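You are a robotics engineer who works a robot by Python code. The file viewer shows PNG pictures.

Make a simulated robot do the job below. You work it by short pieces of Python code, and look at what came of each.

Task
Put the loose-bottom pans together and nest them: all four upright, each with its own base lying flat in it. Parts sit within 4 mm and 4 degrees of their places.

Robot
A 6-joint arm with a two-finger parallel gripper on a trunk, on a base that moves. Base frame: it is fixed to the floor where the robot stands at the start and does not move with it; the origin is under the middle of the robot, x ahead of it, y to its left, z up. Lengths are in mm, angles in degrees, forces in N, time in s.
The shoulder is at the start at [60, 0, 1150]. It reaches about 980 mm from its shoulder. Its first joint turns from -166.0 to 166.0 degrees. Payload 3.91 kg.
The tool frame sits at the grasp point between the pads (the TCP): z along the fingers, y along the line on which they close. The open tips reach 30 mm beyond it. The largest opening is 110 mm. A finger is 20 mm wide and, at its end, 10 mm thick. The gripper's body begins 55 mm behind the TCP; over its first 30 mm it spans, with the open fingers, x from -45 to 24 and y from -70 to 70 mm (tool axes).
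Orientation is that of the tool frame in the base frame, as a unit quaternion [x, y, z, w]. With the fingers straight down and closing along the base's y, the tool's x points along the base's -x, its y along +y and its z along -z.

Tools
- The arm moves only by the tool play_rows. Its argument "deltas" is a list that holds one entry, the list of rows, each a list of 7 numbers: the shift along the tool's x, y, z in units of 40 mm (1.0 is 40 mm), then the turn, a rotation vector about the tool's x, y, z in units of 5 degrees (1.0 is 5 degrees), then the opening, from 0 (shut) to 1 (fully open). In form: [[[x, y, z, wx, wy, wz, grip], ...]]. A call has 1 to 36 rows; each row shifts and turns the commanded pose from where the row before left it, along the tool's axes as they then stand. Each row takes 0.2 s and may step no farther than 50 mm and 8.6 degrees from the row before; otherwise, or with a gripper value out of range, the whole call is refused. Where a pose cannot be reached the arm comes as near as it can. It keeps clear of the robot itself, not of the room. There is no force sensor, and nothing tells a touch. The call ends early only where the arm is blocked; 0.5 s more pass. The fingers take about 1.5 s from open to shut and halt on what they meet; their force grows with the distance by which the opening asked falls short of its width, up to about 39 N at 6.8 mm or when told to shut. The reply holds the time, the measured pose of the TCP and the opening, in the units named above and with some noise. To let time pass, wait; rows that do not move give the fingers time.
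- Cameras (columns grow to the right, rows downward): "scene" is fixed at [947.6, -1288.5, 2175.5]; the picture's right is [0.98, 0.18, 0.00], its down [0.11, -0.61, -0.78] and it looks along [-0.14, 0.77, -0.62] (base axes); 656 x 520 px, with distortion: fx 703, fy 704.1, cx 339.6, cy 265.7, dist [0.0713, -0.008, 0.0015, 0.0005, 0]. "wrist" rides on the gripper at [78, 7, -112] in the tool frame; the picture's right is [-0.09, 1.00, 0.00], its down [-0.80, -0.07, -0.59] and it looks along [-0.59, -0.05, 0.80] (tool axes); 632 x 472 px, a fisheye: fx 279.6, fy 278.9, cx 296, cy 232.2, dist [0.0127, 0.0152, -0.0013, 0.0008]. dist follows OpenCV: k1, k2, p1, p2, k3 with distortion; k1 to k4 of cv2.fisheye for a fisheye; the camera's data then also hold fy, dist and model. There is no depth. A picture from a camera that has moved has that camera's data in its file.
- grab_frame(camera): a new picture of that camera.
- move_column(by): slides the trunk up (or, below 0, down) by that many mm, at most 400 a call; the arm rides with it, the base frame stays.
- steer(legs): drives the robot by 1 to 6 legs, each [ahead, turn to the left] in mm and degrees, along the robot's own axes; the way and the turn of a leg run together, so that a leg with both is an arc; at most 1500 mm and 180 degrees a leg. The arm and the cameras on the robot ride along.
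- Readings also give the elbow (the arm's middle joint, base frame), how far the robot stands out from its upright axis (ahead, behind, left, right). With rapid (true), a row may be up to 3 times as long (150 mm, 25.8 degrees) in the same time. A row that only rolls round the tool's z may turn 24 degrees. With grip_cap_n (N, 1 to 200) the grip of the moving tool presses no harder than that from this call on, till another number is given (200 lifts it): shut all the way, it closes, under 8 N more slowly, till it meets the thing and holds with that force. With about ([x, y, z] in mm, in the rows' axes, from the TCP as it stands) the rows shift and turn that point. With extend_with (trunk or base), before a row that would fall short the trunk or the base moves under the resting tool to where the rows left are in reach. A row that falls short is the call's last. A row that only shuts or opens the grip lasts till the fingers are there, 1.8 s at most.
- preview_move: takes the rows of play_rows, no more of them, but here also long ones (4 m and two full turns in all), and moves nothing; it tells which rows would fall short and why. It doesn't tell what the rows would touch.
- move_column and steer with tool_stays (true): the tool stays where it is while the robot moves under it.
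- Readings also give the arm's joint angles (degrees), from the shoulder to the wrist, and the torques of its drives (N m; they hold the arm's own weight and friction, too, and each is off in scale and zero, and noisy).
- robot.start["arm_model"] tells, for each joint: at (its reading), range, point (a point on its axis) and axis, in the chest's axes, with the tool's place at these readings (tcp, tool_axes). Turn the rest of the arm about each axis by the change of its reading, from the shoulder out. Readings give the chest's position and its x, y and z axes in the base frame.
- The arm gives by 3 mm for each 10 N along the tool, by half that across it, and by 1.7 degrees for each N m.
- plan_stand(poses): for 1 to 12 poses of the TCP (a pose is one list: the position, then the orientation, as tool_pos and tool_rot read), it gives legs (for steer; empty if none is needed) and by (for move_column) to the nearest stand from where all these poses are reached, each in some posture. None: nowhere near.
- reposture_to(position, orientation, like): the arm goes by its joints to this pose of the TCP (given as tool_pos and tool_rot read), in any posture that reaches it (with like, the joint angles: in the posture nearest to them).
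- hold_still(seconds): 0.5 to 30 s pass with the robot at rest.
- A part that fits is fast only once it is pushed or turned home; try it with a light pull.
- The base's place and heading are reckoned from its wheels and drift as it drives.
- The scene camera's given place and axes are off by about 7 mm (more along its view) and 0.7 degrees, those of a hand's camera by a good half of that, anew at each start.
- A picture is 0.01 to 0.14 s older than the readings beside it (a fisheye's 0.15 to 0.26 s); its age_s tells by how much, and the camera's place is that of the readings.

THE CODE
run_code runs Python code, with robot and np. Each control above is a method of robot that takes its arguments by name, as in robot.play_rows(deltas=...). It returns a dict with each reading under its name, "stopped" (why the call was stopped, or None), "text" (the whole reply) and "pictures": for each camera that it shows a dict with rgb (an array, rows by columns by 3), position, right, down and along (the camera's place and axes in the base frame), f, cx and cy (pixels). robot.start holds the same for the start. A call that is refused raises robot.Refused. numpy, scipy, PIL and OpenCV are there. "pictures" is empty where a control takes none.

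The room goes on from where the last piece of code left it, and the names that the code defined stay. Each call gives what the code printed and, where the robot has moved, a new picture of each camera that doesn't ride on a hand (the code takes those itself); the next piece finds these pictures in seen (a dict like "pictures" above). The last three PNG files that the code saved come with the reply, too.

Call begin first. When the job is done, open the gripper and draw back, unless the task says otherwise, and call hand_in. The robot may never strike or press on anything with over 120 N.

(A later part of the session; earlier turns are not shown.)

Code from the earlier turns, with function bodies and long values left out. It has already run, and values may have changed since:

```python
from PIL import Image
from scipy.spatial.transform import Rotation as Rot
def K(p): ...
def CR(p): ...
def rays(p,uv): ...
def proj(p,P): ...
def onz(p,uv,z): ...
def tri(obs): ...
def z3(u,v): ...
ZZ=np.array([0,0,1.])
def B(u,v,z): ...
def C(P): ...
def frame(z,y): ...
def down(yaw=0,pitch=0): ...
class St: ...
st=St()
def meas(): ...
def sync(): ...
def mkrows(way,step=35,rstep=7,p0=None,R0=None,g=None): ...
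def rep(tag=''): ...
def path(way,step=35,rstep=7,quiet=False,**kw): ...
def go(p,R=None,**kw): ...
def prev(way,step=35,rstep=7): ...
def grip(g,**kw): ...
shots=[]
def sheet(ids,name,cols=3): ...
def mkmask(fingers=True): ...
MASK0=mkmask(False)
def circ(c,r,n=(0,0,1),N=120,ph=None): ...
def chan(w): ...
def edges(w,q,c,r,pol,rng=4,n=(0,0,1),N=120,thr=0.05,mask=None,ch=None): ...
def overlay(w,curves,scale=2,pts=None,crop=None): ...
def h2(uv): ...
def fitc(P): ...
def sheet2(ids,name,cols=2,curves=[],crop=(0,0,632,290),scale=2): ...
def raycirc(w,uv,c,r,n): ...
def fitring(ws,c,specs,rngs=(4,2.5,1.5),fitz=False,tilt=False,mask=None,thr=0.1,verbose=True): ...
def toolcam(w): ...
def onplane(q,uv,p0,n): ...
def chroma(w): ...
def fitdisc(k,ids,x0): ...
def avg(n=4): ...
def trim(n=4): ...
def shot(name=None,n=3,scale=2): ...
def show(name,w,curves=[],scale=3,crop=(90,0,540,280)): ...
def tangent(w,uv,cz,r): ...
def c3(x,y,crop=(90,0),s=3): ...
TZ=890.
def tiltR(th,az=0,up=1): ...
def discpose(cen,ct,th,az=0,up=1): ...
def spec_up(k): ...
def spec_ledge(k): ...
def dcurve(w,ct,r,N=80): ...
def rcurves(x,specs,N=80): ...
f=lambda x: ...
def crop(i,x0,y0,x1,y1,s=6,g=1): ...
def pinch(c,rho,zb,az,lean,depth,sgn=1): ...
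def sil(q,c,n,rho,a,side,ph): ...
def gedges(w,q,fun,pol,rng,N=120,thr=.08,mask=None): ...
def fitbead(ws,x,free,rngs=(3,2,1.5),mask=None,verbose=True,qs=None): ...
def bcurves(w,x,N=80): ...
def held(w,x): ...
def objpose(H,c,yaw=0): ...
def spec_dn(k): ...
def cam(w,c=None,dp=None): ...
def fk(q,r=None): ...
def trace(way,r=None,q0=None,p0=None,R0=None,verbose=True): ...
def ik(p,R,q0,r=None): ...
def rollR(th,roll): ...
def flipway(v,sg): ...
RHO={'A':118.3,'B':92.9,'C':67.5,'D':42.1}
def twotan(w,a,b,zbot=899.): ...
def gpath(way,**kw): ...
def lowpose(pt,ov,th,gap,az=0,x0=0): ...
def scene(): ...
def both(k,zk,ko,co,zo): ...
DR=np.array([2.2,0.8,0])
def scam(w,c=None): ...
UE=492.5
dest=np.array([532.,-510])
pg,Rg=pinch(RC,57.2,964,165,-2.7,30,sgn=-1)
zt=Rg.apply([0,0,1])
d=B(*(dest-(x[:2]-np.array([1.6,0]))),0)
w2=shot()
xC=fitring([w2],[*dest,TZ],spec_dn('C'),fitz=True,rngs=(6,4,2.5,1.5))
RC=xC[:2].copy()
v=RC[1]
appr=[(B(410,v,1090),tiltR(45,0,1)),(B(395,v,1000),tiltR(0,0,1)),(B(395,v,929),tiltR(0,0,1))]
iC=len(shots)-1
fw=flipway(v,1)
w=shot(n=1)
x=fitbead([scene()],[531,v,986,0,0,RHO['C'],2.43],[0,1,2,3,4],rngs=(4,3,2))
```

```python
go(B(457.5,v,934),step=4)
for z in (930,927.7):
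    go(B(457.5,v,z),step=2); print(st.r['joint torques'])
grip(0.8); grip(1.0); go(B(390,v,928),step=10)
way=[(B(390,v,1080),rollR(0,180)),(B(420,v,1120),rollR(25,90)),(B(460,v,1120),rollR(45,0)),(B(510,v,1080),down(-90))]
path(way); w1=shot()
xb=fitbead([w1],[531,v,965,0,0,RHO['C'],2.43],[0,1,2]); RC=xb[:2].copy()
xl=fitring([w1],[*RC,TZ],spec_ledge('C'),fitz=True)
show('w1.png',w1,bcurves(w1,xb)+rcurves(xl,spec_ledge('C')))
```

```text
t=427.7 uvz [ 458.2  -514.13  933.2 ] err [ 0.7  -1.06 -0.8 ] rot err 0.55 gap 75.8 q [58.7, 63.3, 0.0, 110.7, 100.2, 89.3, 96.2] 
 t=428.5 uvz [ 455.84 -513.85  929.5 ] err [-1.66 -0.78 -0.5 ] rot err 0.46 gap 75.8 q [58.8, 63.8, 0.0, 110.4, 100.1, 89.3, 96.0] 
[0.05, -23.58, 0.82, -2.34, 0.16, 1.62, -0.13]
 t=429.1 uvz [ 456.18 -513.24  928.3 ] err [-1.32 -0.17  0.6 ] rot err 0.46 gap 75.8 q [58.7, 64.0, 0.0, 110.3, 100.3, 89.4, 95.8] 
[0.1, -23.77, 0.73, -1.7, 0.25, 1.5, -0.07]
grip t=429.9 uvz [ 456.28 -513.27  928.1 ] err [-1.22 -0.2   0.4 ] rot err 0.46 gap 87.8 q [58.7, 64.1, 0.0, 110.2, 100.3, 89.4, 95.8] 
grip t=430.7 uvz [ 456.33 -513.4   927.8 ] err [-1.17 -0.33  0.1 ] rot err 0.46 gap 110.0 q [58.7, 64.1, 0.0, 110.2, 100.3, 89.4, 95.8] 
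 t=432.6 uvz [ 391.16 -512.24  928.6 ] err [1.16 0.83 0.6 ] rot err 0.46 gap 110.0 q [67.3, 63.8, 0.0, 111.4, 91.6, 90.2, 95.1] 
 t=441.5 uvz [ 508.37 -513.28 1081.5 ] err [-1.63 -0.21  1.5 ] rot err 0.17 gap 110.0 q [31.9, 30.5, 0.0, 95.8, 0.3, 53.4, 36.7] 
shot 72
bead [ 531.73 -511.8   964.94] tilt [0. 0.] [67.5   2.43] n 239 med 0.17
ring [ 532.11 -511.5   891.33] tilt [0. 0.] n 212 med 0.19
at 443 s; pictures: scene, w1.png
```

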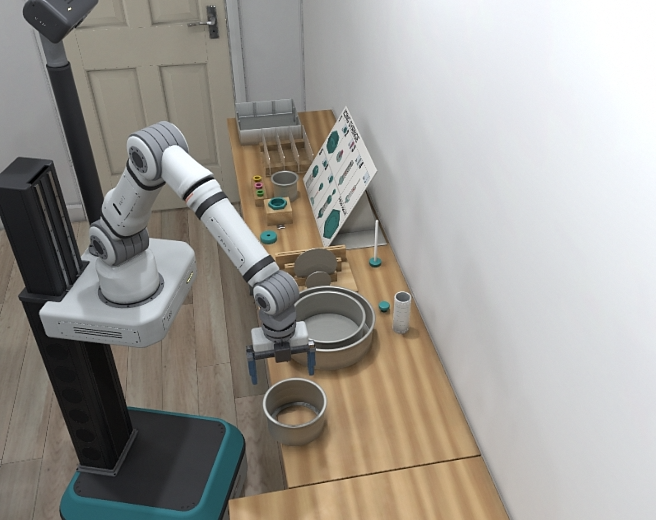

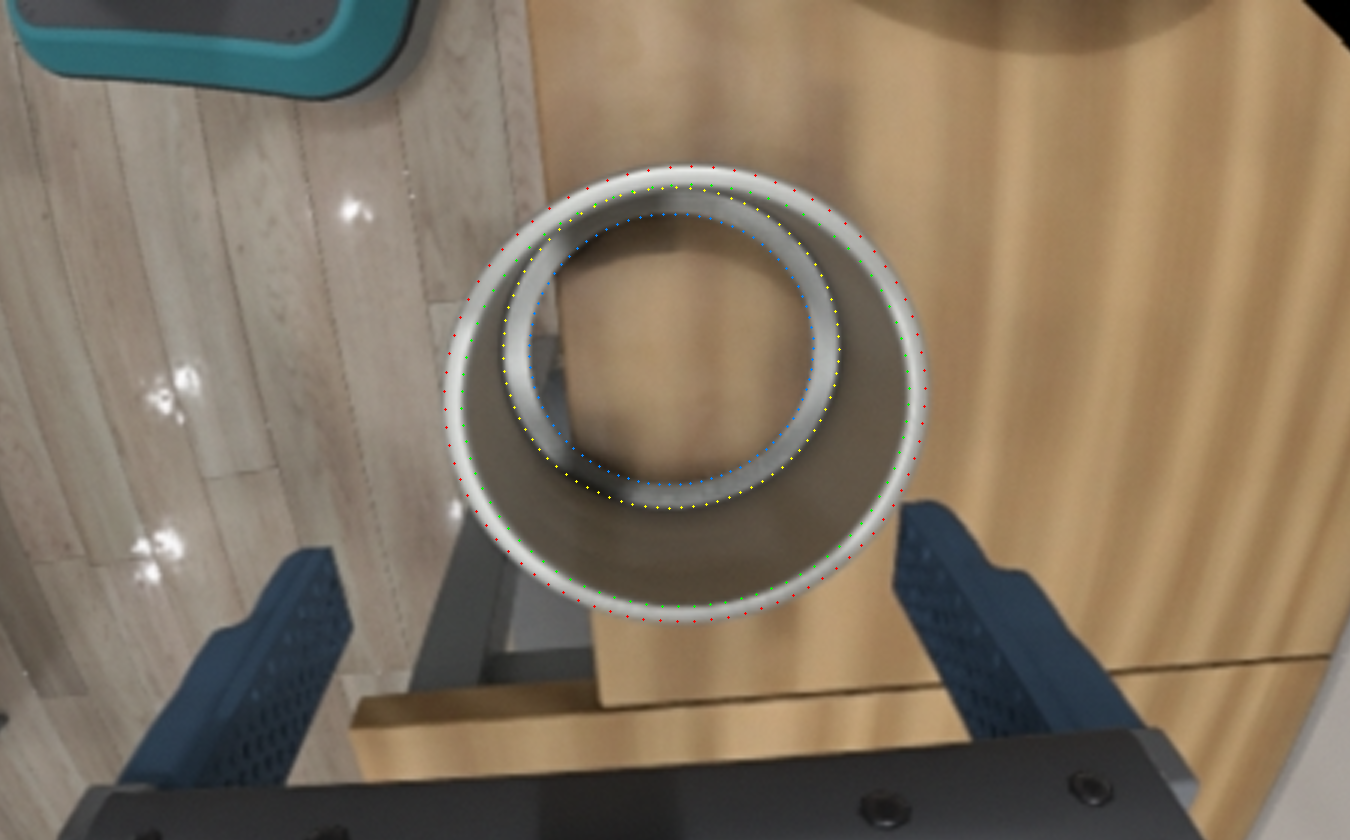

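```python
pg,Rg=pinch(RC,RHO['C'],965,180,11,28,sgn=-1); zt=Rg.apply([0,0,1]); st.g=0.3
path([(pg-zt*55,Rg)]); grip(0.3); trim(2); go(pg,Rg,step=10); grip(0.0)
go(pg+ZZ*15,Rg,step=4); w=shot(); sc=scene()
xs_=fitbead([sc],[*RC,980,0,0,RHO['C'],2.43],[0,1,2,3,4],rngs=(5,3,2))
xw=fitbead([w,sc],xs_,[0,1,2,3,4],rngs=(8,5,3,2),mask=MASK0)
HC=held(w,xw)
go(*objpose(HC,(600,-510,978)),step=10); go(*objpose(HC,(600,-510,964.8)),step=3); grip(0.25); go(st.p-zt*70,step=12); st.g=1
path([(B(580,-515,1080),down(-90))]); grip(1); w1=shot()
xb=fitbead([w1],[600,-510,965,0,0,RHO['C'],2.43],[0,1,2]); RC=xb[:2].copy()
st.g=0.22; uc,vc=661.4+DR[0],-37.0+DR[1]
path([(B(600,-330,1130),down(-45)),(B(uc,vc,1130),down(0)),(B(uc,vc,1065),down(0))]); trim()
w=shot(); show('w2.png',w,[circ([uc,vc,960],60.8,(0,1,0),N=60)])
```

```text
t=444.3 uvz [ 452.15 -512.84 1021.9 ] err [-1.2  -1.04  0.95] rot err 0.39 gap 33.0 q [40.6, 30.1, 0.0, 109.0, 16.8, 36.7, 15.1] 
grip t=444.8 uvz [ 452.15 -512.84 1021.9 ] err [-1.2  -1.04  0.95] rot err 0.39 gap 33.0 q [40.6, 30.1, 0.0, 109.0, 16.8, 36.7, 15.2] 
trim [-1.24 -1.13  1.05] [ 0.11 -0.33 -0.18]
 t=447.9 uvz [ 464.38 -510.97  966.4 ] err [ 0.53  0.83 -0.56] rot err 0.39 gap 33.0 q [39.2, 36.2, 0.0, 109.1, 19.6, 30.5, 13.2] 
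grip t=448.9 uvz [ 464.63 -510.85  966.4 ] err [ 0.78  0.94 -0.56] rot err 0.36 gap 7.8 q [39.0, 36.3, 0.0, 108.9, 18.7, 30.9, 14.2] 
 t=450.1 uvz [ 463.51 -509.88  982.2 ] err [-0.34  1.92  0.24] rot err 0.18 gap 7.8 q [39.1, 34.5, 0.0, 109.0, 18.0, 32.2, 14.9] 
shot 73
bead [ 531.21 -508.07  977.4 ] tilt [ 0.4  -0.02] [67.5   2.43] n 214 med 0.17
bead [ 530.88 -510.39  980.04] tilt [-0.46  0.2 ] [67.5   2.43] n 330 med 0.26
 t=453.4 uvz [ 532.48 -509.84  980.  ] err [-0.17 -0.35 -0.6 ] rot err 0.21 gap 7.8 q [32.7, 38.4, 0.0, 101.6, 14.9, 34.7, 24.3] 
 t=454.7 uvz [ 532.64 -509.15  967.3 ] err [-0.    0.34 -0.1 ] rot err 0.51 gap 7.8 q [32.7, 39.7, 0.0, 101.5, 16.1, 33.4, 23.1] 
grip t=455.5 uvz [ 534.84 -509.04  966.7 ] err [ 2.19  0.45 -0.7 ] rot err 0.06 gap 27.7 q [32.6, 40.0, 0.0, 101.2, 15.4, 33.7, 23.9] 
 t=457.3 uvz [ 519.57 -509.62 1036.3 ] err [ 0.28 -0.12  0.18] rot err 0.06 gap 27.7 q [33.8, 32.3, 0.0, 101.6, 13.1, 40.9, 25.6] 
 t=458.6 uvz [ 581.85 -514.04 1080.3 ] err [1.85 0.96 0.3 ] rot err 0.40 gap 109.9 q [26.2, 36.6, 0.0, 85.2, -0.4, 58.2, 42.9] 
grip t=459.1 uvz [ 581.63 -514.06 1080.4 ] err [1.63 0.94 0.4 ] rot err 0.33 gap 109.9 q [26.2, 36.6, 0.0, 85.2, -0.3, 58.2, 42.8] 
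shot 74
bead [ 601.49 -509.75  964.94] tilt [0. 0.] [67.5   2.43] n 239 med 0.16
 t=464.7 uvz [ 664.28  -35.96 1061.7 ] err [ 0.68  0.24 -3.3 ] rot err 0.23 gap 24.1 q [-25.2, 24.4, 0.0, 109.8, -0.3, 45.9, 4.1] 
trim [ 0.74  0.33 -3.2 ] [-0.23  0.04  0.03]
shot 75
at 469 s; pictures: scene, w2.png
```

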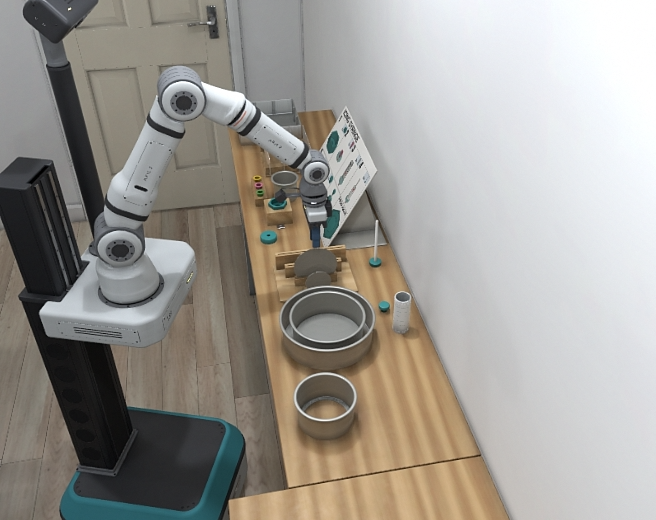

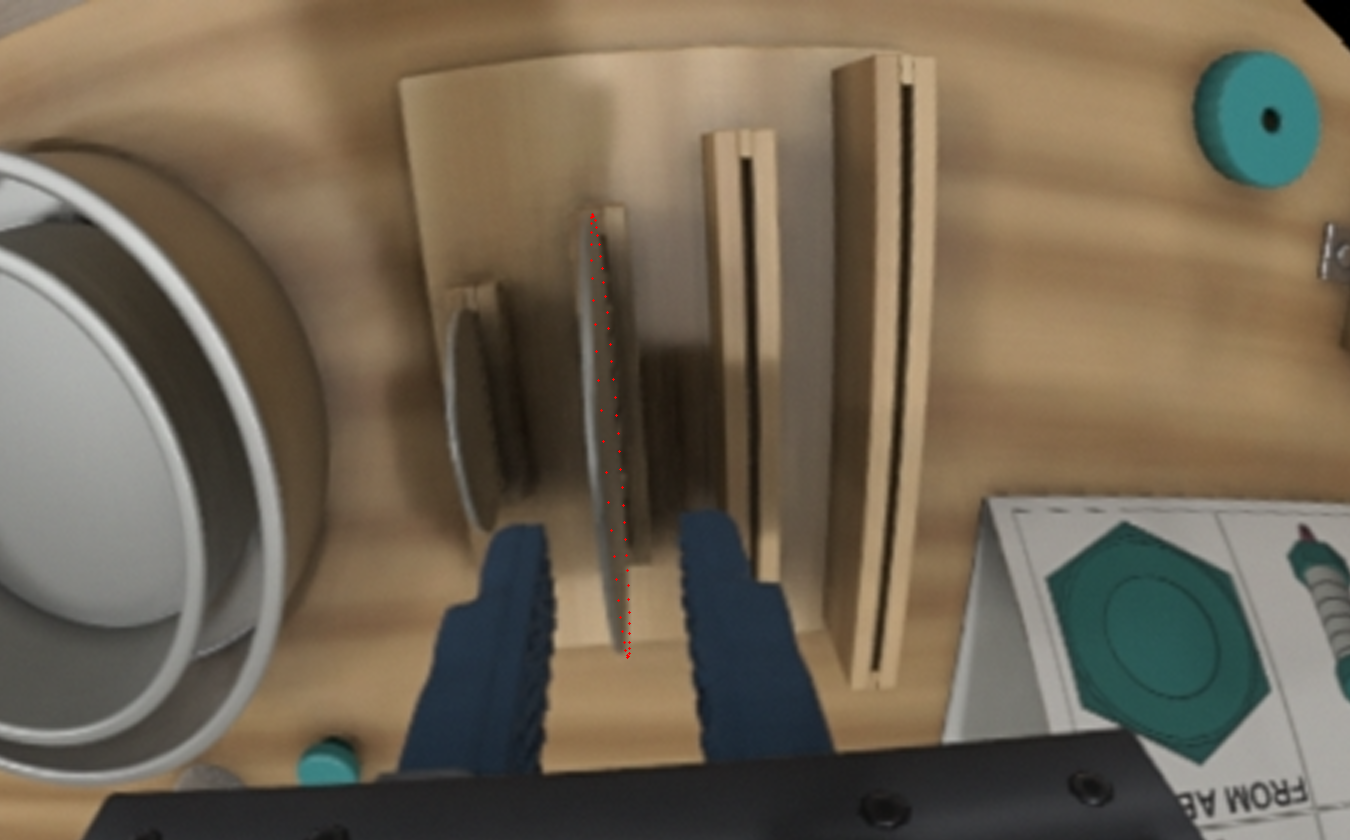

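```python
u_,r_,zc_=twotan(shots[75],c3(590,212),c3(624,656)); print(u_,r_,zc_)
rC=60.8
go(B(u_,vc-.5,1036.5),step=10); trim(2); grip(0.0); pg,Rg=avg(2); print(C(pg))
ctC=Rg.inv().apply(B(u_,C(pg)[1],899+rC)-pg); print(ctC)
go(B(u_,vc-.5,1085),step=6); go(B(u_,vc-.5,1170),step=20)
w=shot(n=1); show('w1.png',w,[dcurve(w,ctC*[1,0,1],rC,N=40)])
th=42; ctC=ctC*[1,0,1]
way=[(B(620,-300,1170),down(-45)),(B(560,RC[1],1150),down(-90,20)),discpose((RC[0]+3,RC[1],1050),ctC,th),discpose((RC[0]+3,RC[1],1015),ctC,th)]
trace(way+[discpose((RC[0]+9,RC[1],936),ctC,th)]); path(way,step=25,rstep=5); trim()
w=shot(); xb=fitbead([w],[*RC,965,0,0,RHO['C'],2.43],[0,1,2],mask=MASK0)
show('w2.png',w,[dcurve(w,ctC,rC,N=40)]+bcurves(w,xb))
```

```text
663.2039244832657 60.915100019096165 959.9151000190961
 t=470.2 uvz [ 663.35  -35.59 1036.4 ] err [ 0.14  1.11 -0.1 ] rot err 0.23 gap 24.1 q [-25.2, 26.6, 0.0, 111.2, -0.3, 42.2, 4.1] 
trim [0.24 1.07 0.  ] [-0.23  0.04  0.03]
grip t=472.5 uvz [ 662.3  -36.9 1036.6] err [-0.91 -0.2   0.1 ] rot err 0.47 gap 1.0 q [-24.7, 26.5, 0.0, 111.3, 0.7, 42.2, 3.0] 
[ 662.32  -37.12 1036.6 ]
[-0.87 -0.93 76.79]
 t=475.6 uvz [ 662.82  -37.21 1085.3 ] err [-0.38 -0.51  0.3 ] rot err 0.36 gap 0.9 q [-24.7, 22.1, 0.0, 108.9, 0.4, 48.8, 3.1] 
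 t=477.1 uvz [ 664.67  -38.26 1170.3 ] err [ 1.46 -1.56  0.3 ] rot err 0.36 gap 0.9 q [-24.7, 16.3, 0.0, 102.9, 0.4, 60.8, 3.2] 
shot 76
[ 620. -300. 1170.] [  6.  18.   0. 101.   0.  61.  17.] margin 42 dq 4 wrist [ 620. -300. 1375.]
[ 560. -510. 1150.] [ 23.  24.   0.  97. -20.  47.  58.] margin 46 dq 6 wrist [ 560. -440. 1343.]
[ 547. -509. 1101.] [ 42.  27.   0. 111.  73.  44. -31.] margin 36 dq 15 wrist [ 395. -509. 1239.]
[ 547. -509. 1066.] [ 42.  31.   0. 112.  78.  43. -37.] margin 35 dq 6 wrist [ 395. -509. 1204.]
[ 553. -509.  987.] [ 41.  40.   0. 111.  88.  41. -50.] margin 35 dq 5 wrist [ 401. -509. 1125.]
 t=484.8 uvz [ 547.98 -510.87 1064.  ] err [ 0.56 -1.98 -2.39] rot err 0.36 gap 0.9 q [42.2, 31.3, 0.0, 111.3, 77.9, 43.0, -36.7] 
trim [ 0.49 -1.95 -2.09] [ 0.35 -0.11 -0.19]
shot 77
bead [ 600.99 -509.73  964.71] tilt [0. 0.] [67.5   2.43] n 179 med 0.44
at 489 s; pictures: scene, w1.png, w2.png
```

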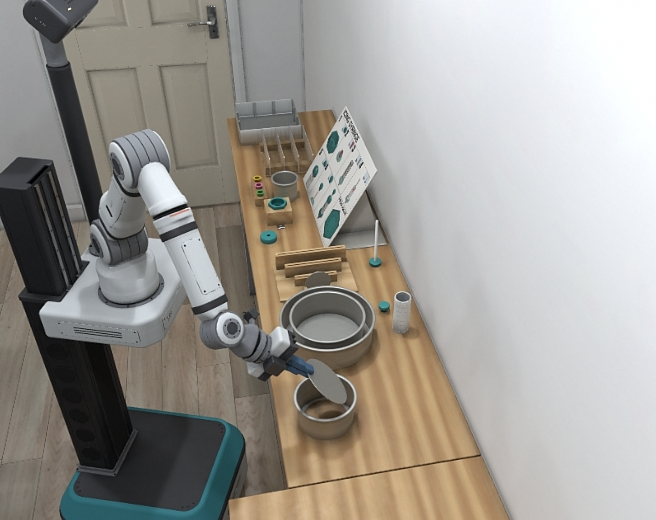

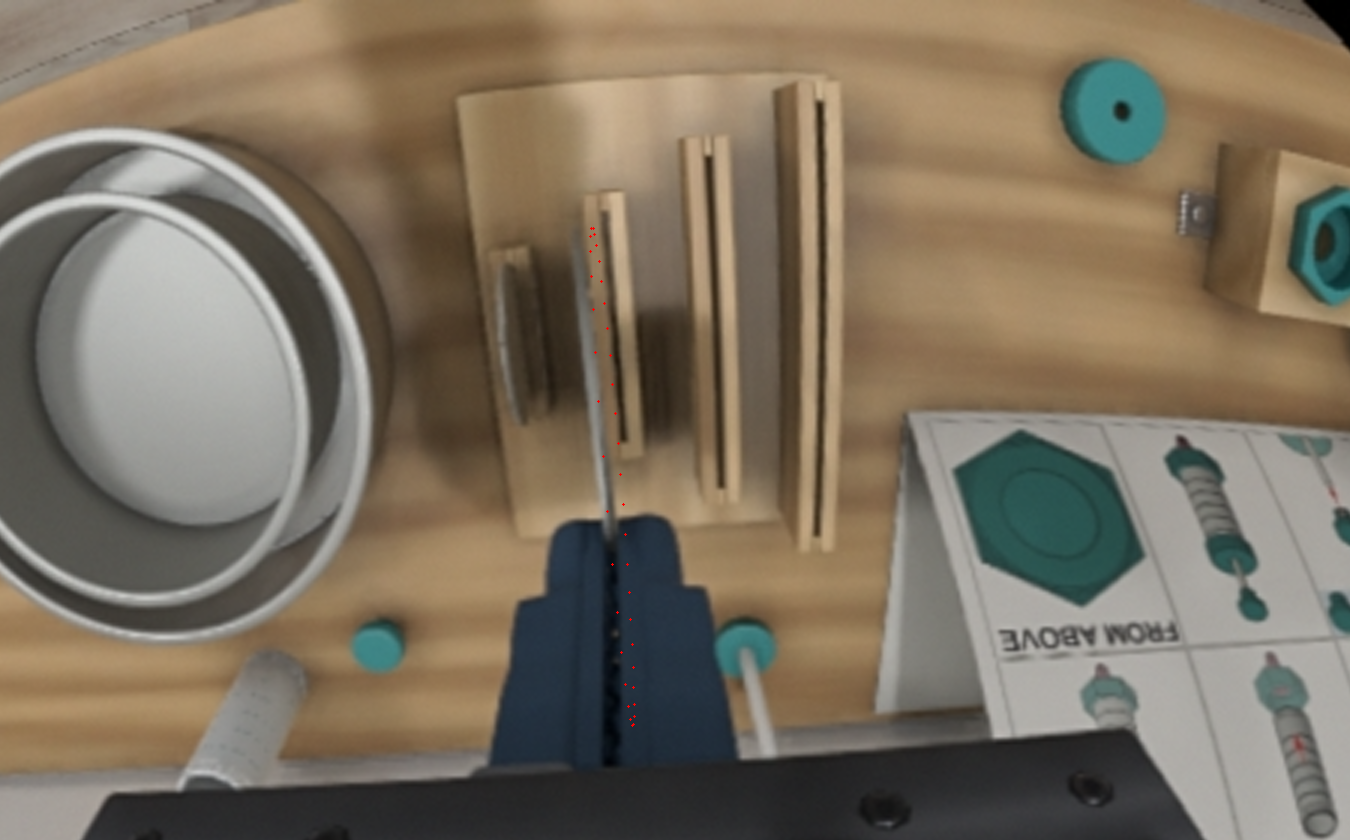

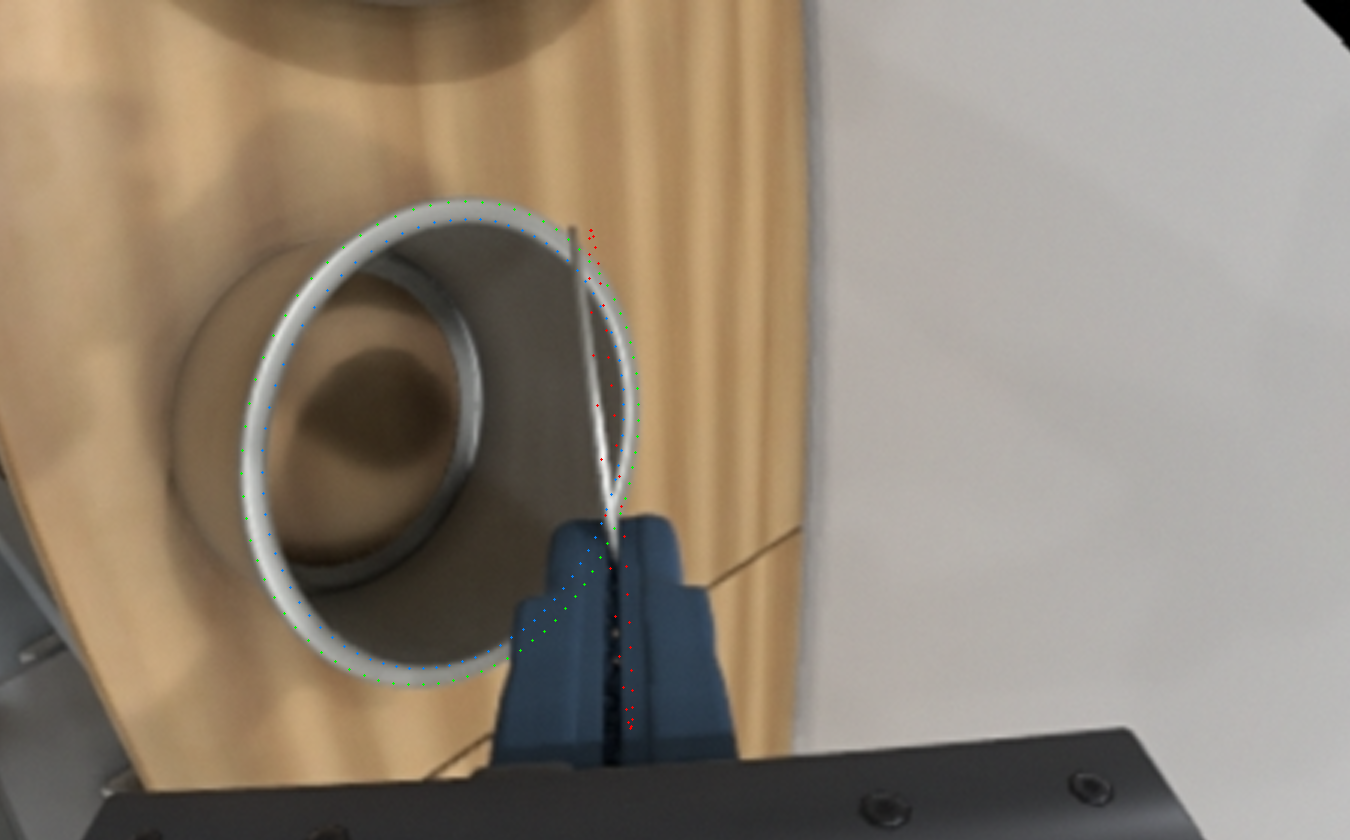

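```python
def discframe(w,tan_uv,ct,r,a=None):
    q=toolcam(w); d=rays(q,[tan_uv])[0]; o=q['position']
    t=((ct-o)[[0,2]]@d[[0,2]])/(d[[0,2]]@d[[0,2]]); T=o+d*t; zg=(ct[2]-r+30)/2
    ab=np.linalg.solve([[T[0],T[2]-zg],[o[0],o[2]-zg]],[T[1],o[1]]) if a is None else np.array([a,(T[1]-a*T[0])/(T[2]-zg)])
    n=np.array([-ab[0],1,-ab[1]]); n/=np.linalg.norm(n)
    print('tangent',T,'roll/pitch',np.degrees(ab),'x',tangent(w,tan_uv,ct[2],r+.3)[0])
    return np.array([ct[0],ab[0]*ct[0]+ab[1]*(ct[2]-zg),ct[2]]),Rot.from_rotvec(np.cross([0,1,0],n))
ctC2,RdC=discframe(shots[77],c3(572,226),ctC,rC); ctC2[0]=-0.3; print(ctC2)
def discpose2(cen,ct,Rd,th,az=0):
    R=tiltR(th,az,1)*Rd.inv(); return (B(*cen)-R.apply(ct),R)
th=40; RC=np.array([601.2,-509.7])
go(*discpose2((RC[0]+4,RC[1],1005),ctC2,RdC,th),step=5)
path([discpose2((RC[0]+5,RC[1],960),ctC2,RdC,th),discpose2((RC[0]+7.5,RC[1],943),ctC2,RdC,th)],step=5); trim(2)
w=shot(n=1); show('w1.png',w,bcurves(w,np.r_[RC,965,0,0,RHO['C'],2.43]))
path([discpose2((RC[0]+11,RC[1],938),ctC2,RdC,th),discpose2((RC[0]+11.5,RC[1],933.7),ctC2,RdC,th)],step=1.5)
w=shot(); rep(); xb=fitbead([w,scene()],[*RC,965,0,0,RHO['C'],2.43],[0,1,2],mask=MASK0)
show('w2.png',w,bcurves(w,np.r_[RC,965,0,0,RHO['C'],2.43]))
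```

```text
tangent [60.64 -4.14 81.59] roll/pitch [-0.92 -3.1 ] x -0.2746064140886275
[-0.3  -2.89 76.79]
 t=490.2 uvz [ 545.44 -509.12 1055.  ] err [-0.1   0.29  1.56] rot err 0.29 gap 0.9 q [43.5, 33.2, 0.0, 112.9, 85.5, 46.6, -44.9] 
 t=493.3 uvz [ 551.11 -510.27  991.2 ] err [ 2.08 -0.85 -0.24] rot err 0.44 gap 0.9 q [43.1, 40.8, 0.0, 112.4, 92.5, 46.2, -54.6] 
trim [ 2.08 -0.85 -0.34] [0.14 0.24 0.34]
shot 78
 t=497.4 uvz [ 553.01 -508.43  982.5 ] err [-0.02  0.98  0.36] rot err 0.39 gap 0.9 q [42.8, 41.8, 0.0, 112.6, 94.8, 46.3, -56.7] 
shot 79
 t=498.9 uvz [ 552.97 -508.53  982.6 ] err [-0.06  0.89  0.46] rot err 0.27 gap 0.9 q [42.9, 41.8, 0.0, 112.6, 94.8, 46.3, -56.7] 
bead [ 604.31 -509.6   965.49] tilt [0. 0.] [67.5   2.43] n 330 med 0.18
at 499 s; pictures: scene, w1.png, w2.png
```

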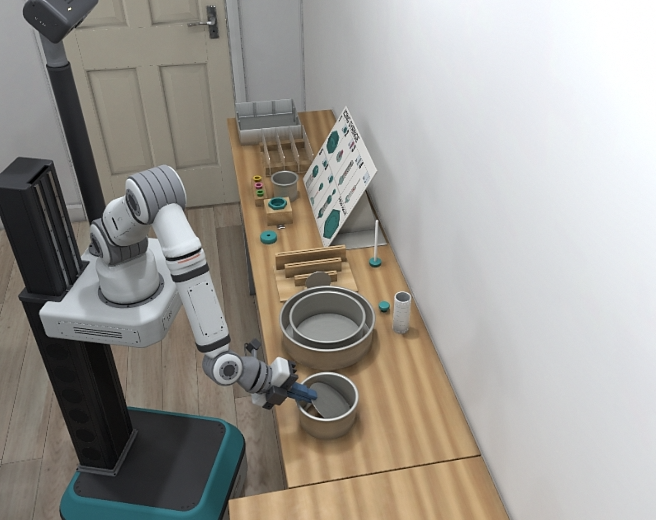

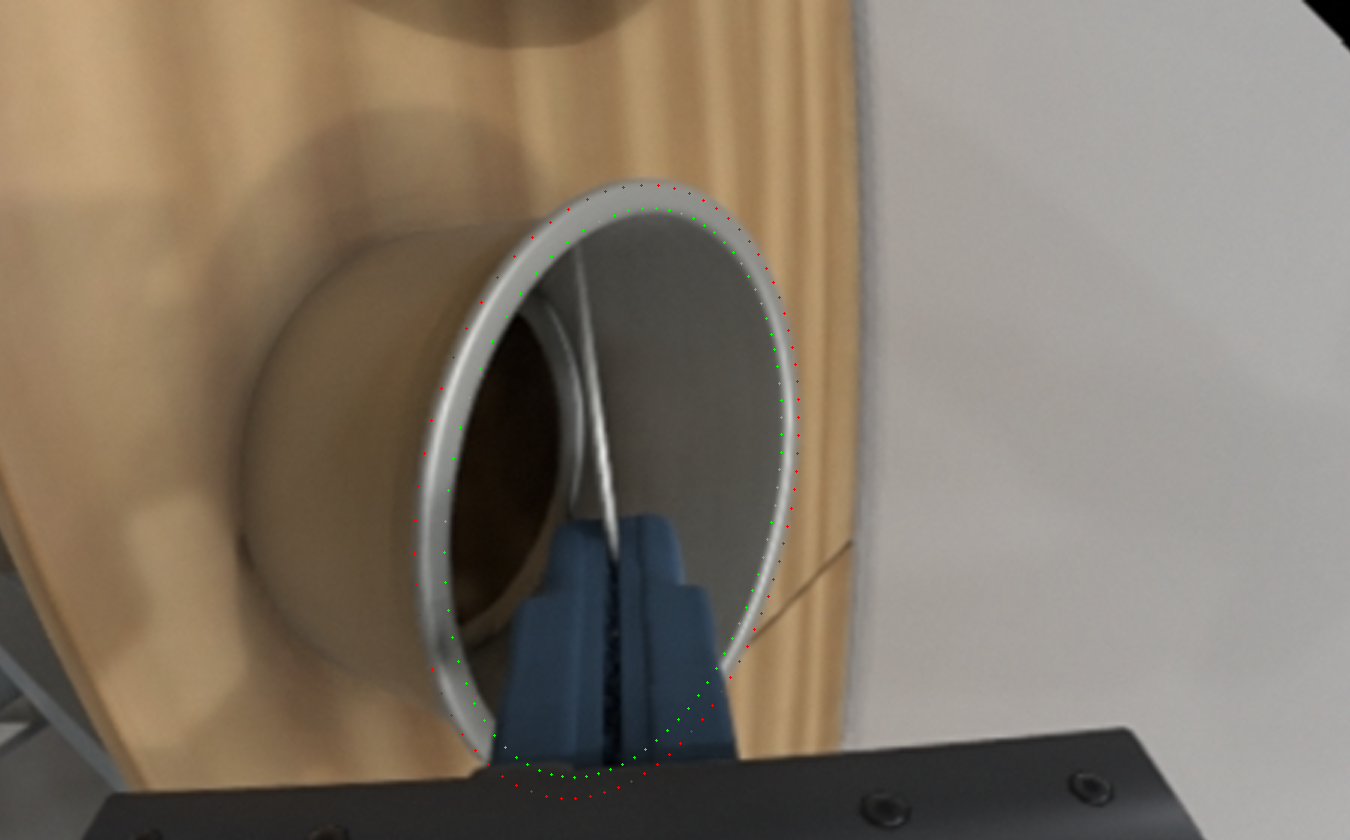

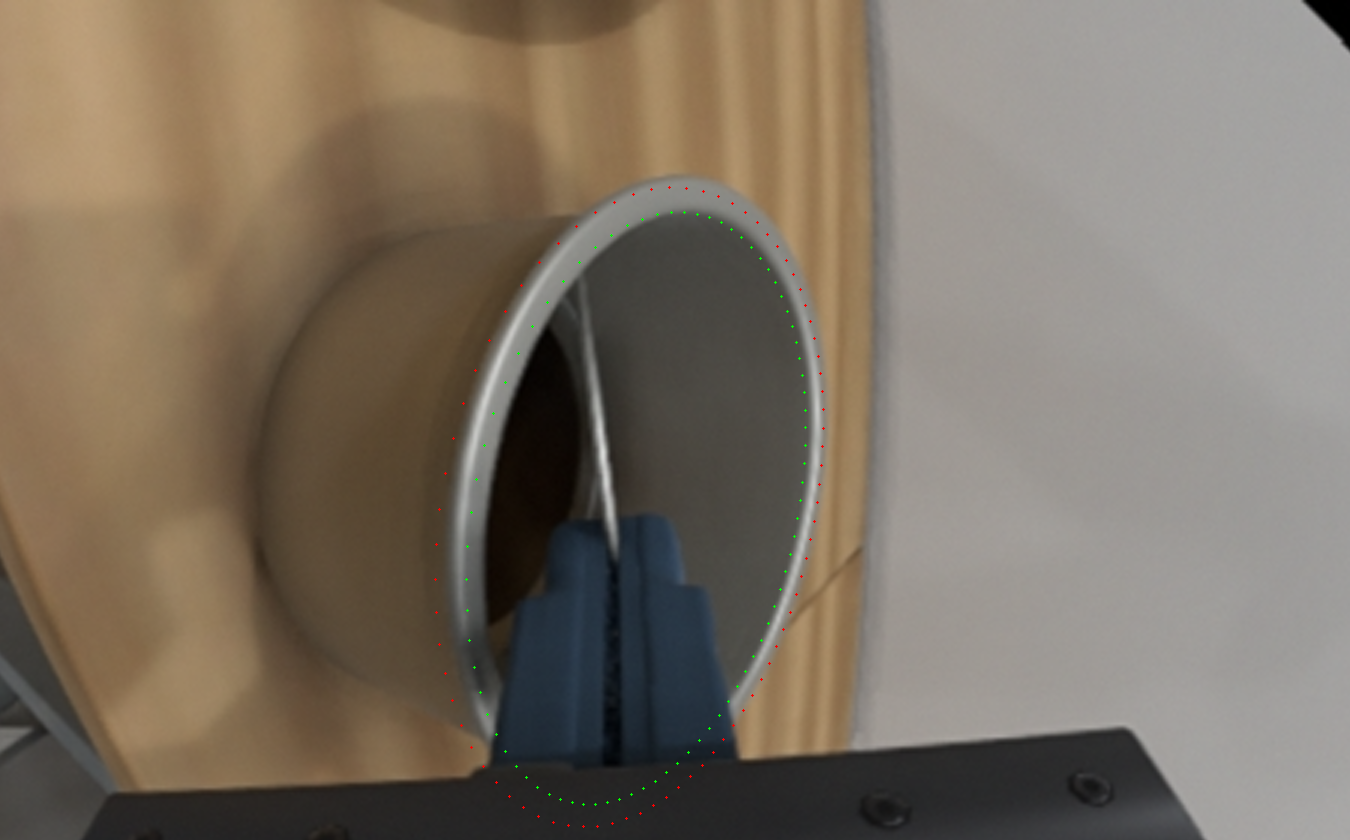

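```python
def mcurve(w,ct,Rd,r,N=80,dy=0):
    t=np.linspace(0,2*np.pi,N); return w['tp']+w['tR'].apply(ct+Rd.apply(np.c_[r*np.cos(t),0*t+dy,r*np.sin(t)]))
ims=[]
for i,c in ((78,(601.5,-509.6)),(79,(604.3,-509.6))):
    w=shots[i]; P=C(mcurve(w,ctC2,RdC,rC,dy=-1.2)); low=P[P[:,2].argmin()]; print('low corner',low,low[0]-c[0])
    a=overlay(w,[circ([*c,893],52,N=200),circ([*c,893],61.7,N=200),B(*low)[None],B(*low)[None]+0.05],scale=9,crop=(262,85,312,185)); ims.append((255*(a/255.)**.7).astype(np.uint8))
Image.fromarray(np.hstack(ims)).save('w1.png')
```

```text
low corner [ 654.31 -510.92  903.78] 52.811442742195254
low corner [ 658.79 -510.67  894.61] 54.49216911353517
at 499 s; pictures: w1.png
```

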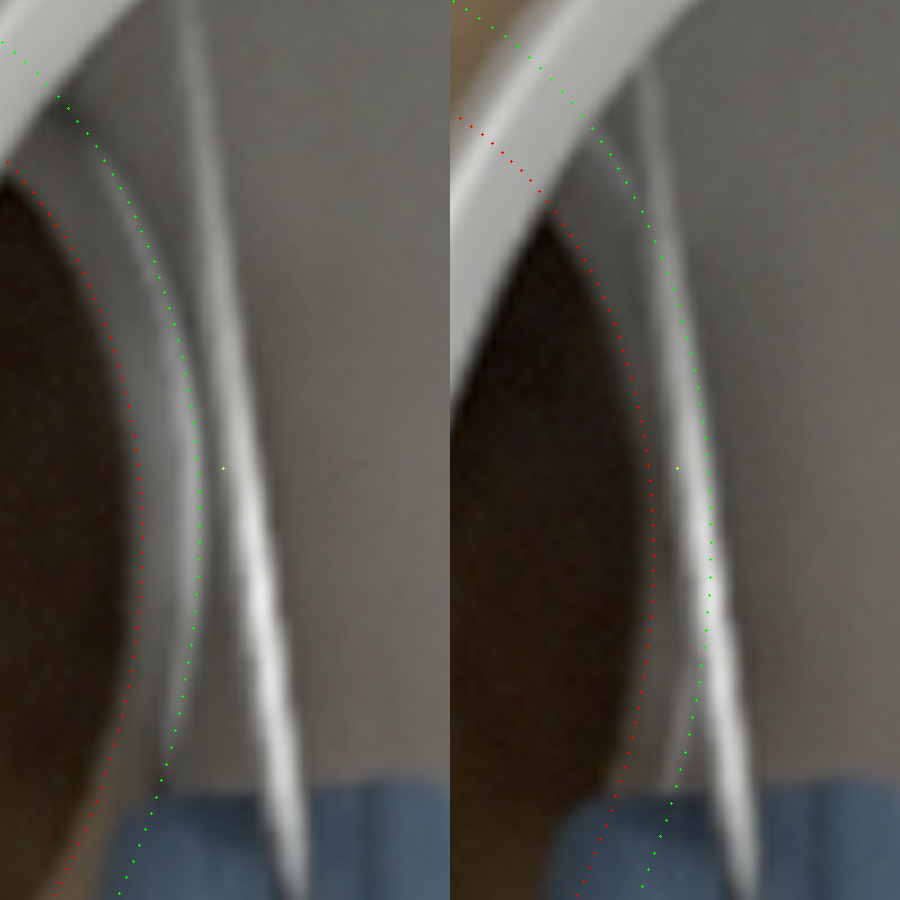

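```python
go(st.p+B(0.3,0,-2.0),step=1)
grip(5.5/110)
ov=30-(ctC2[2]-rC); pt=st.p+st.R.apply([0,-2.75,30-ov]); print(ov,C(pt)); tht=36.9
gpath([lowpose(pt,ov,tht,5.5)]+[lowpose(pt,ov,tht+1.5*i,g) for i,g in enumerate((9.5,13.5,17.5,21.5,26,26))])
w=shot(n=1); show('w1.png',w)
gpath([lowpose(pt,ov,t,26) for t in np.arange(47.5,86,2.5)]); w=shot(n=1); show('w2.png',w)
xb=fitbead([w,scene()],[605,-509.6,965,0,0,RHO['C'],2.43],[0,1,2],mask=MASK0)
```

```text
t=499.7 uvz [ 552.95 -509.7   981.8 ] err [-0.39 -0.28  1.66] rot err 0.27 gap 0.9 q [42.8, 42.1, 0.0, 112.5, 95.0, 46.3, -56.9] 
grip t=500.6 uvz [ 553.04 -509.73  981.5 ] err [-0.3  -0.32  1.36] rot err 0.27 gap 5.6 q [42.8, 42.2, 0.0, 112.4, 95.0, 46.3, -56.9] 
14.005430794484894 [ 564.47 -509.38  968.33]
 t=502.3 uvz [ 559.98 -509.02  989.6 ] err [-2.16  0.36  0.79] rot err 0.44 gap 25.3 q [40.2, 39.5, 0.0, 110.7, 86.0, 38.9, -46.8] 
shot 80
 t=506.4 uvz [ 575.68 -508.41  986.3 ] err [-0.35  0.97  0.9 ] rot err 0.23 gap 25.3 q [27.7, 41.6, 0.0, 93.3, 5.5, 41.9, 37.1] 
shot 81
bead [ 605.36 -508.86  965.71] tilt [0. 0.] [67.5   2.43] n 338 med 0.39
at 507 s; pictures: scene, w1.png, w2.png
```

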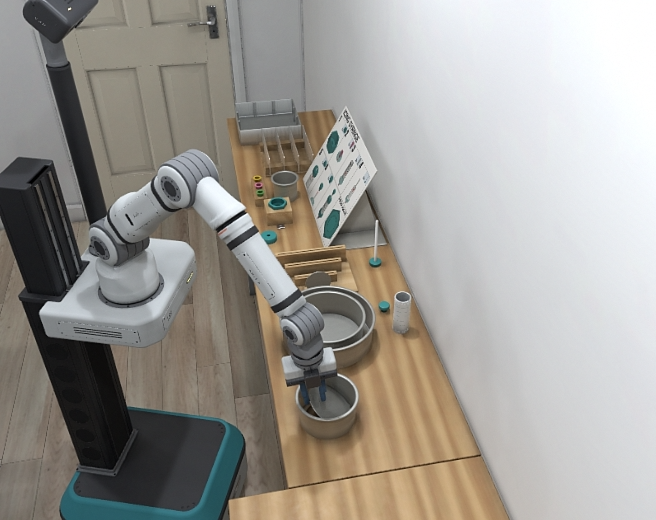

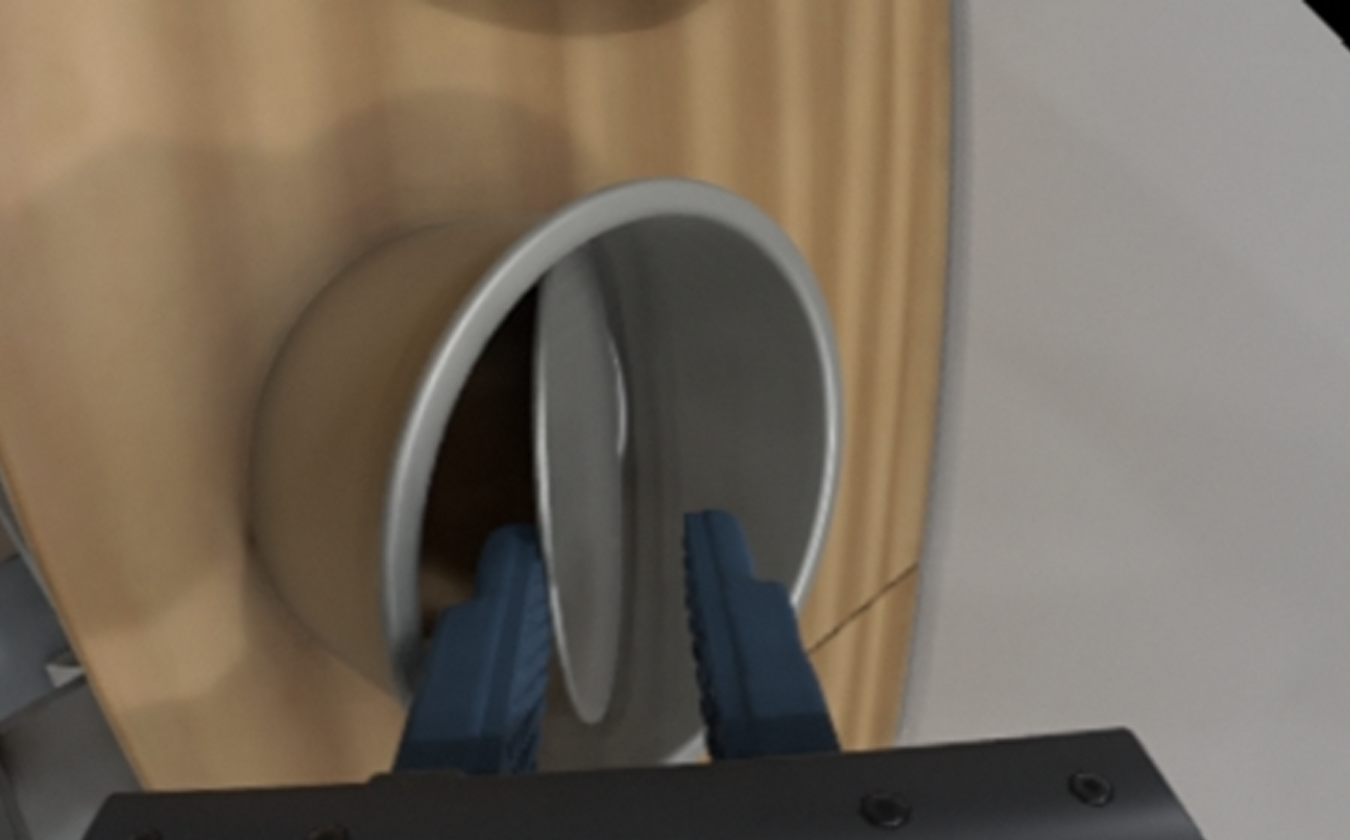

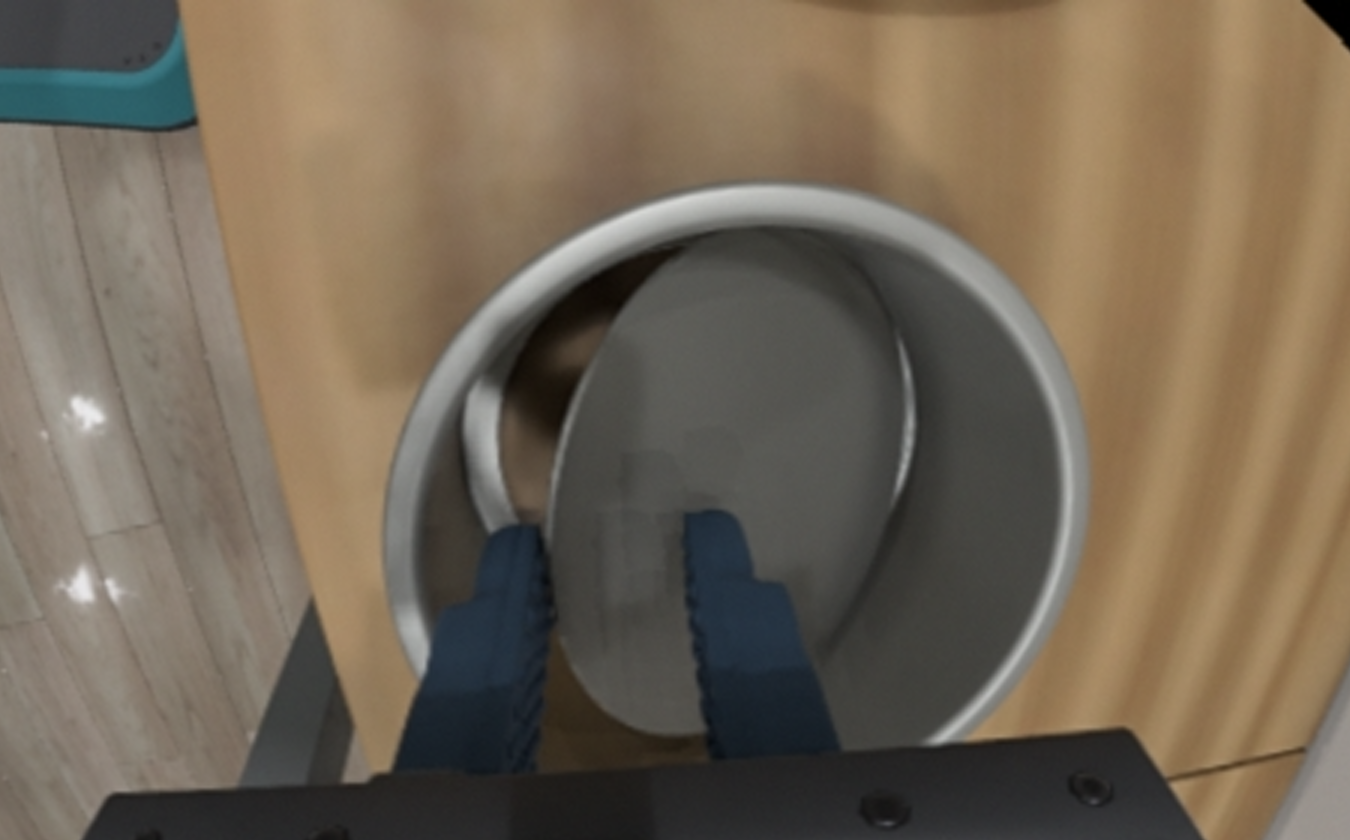

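```python
pt2=B(560.5,-509.4,956)
gpath([lowpose(pt+(pt2-pt)*k,ov,85,26) for k in np.linspace(.15,1,7)]); w=shot(n=1); show('w1.png',w)
zt=st.R.apply([0,0,1]); go(st.p-zt*25,step=5); go(st.p-zt*45,step=20); st.g=1.
path([(B(590,-540,1080),down(-90,-5))]); grip(1.); w=shot()
xb=fitbead([w],[606,-509,965,0,0,RHO['C'],2.43],[0,1,2]); RC=xb[:2].copy()
show('w2.png',w,[circ([*RC,895.5],rC,N=30)])
```

```text
t=508.6 uvz [ 569.91 -508.07  973.  ] err [-2.15  1.33 -0.07] rot err 0.34 gap 25.3 q [28.0, 42.4, 0.0, 94.1, 5.9, 40.2, 36.4] 
shot 82
 t=510.6 uvz [ 568.7  -508.68  999.  ] err [-1.17  0.72  1.03] rot err 0.32 gap 25.5 q [28.2, 39.9, 0.0, 94.0, 5.6, 42.7, 36.6] 
 t=511.7 uvz [ 565.75 -507.73 1042.  ] err [-0.21  1.67 -0.8 ] rot err 0.32 gap 25.5 q [28.4, 35.9, 0.0, 93.3, 5.2, 47.4, 37.0] 
 t=513.0 uvz [ 588.89 -537.75 1079.6 ] err [-1.11  2.25 -0.4 ] rot err 0.24 gap 109.5 q [28.3, 41.8, 0.0, 75.9, 3.5, 65.8, 38.9] 
grip t=513.2 uvz [ 589.04 -537.91 1079.4 ] err [-0.96  2.09 -0.6 ] rot err 0.24 gap 109.5 q [28.3, 41.8, 0.0, 76.0, 3.5, 65.8, 38.9] 
shot 83
bead [ 606.31 -508.49  964.9 ] tilt [0. 0.] [67.5   2.43] n 240 med 0.14
at 515 s; pictures: scene, w1.png, w2.png
```

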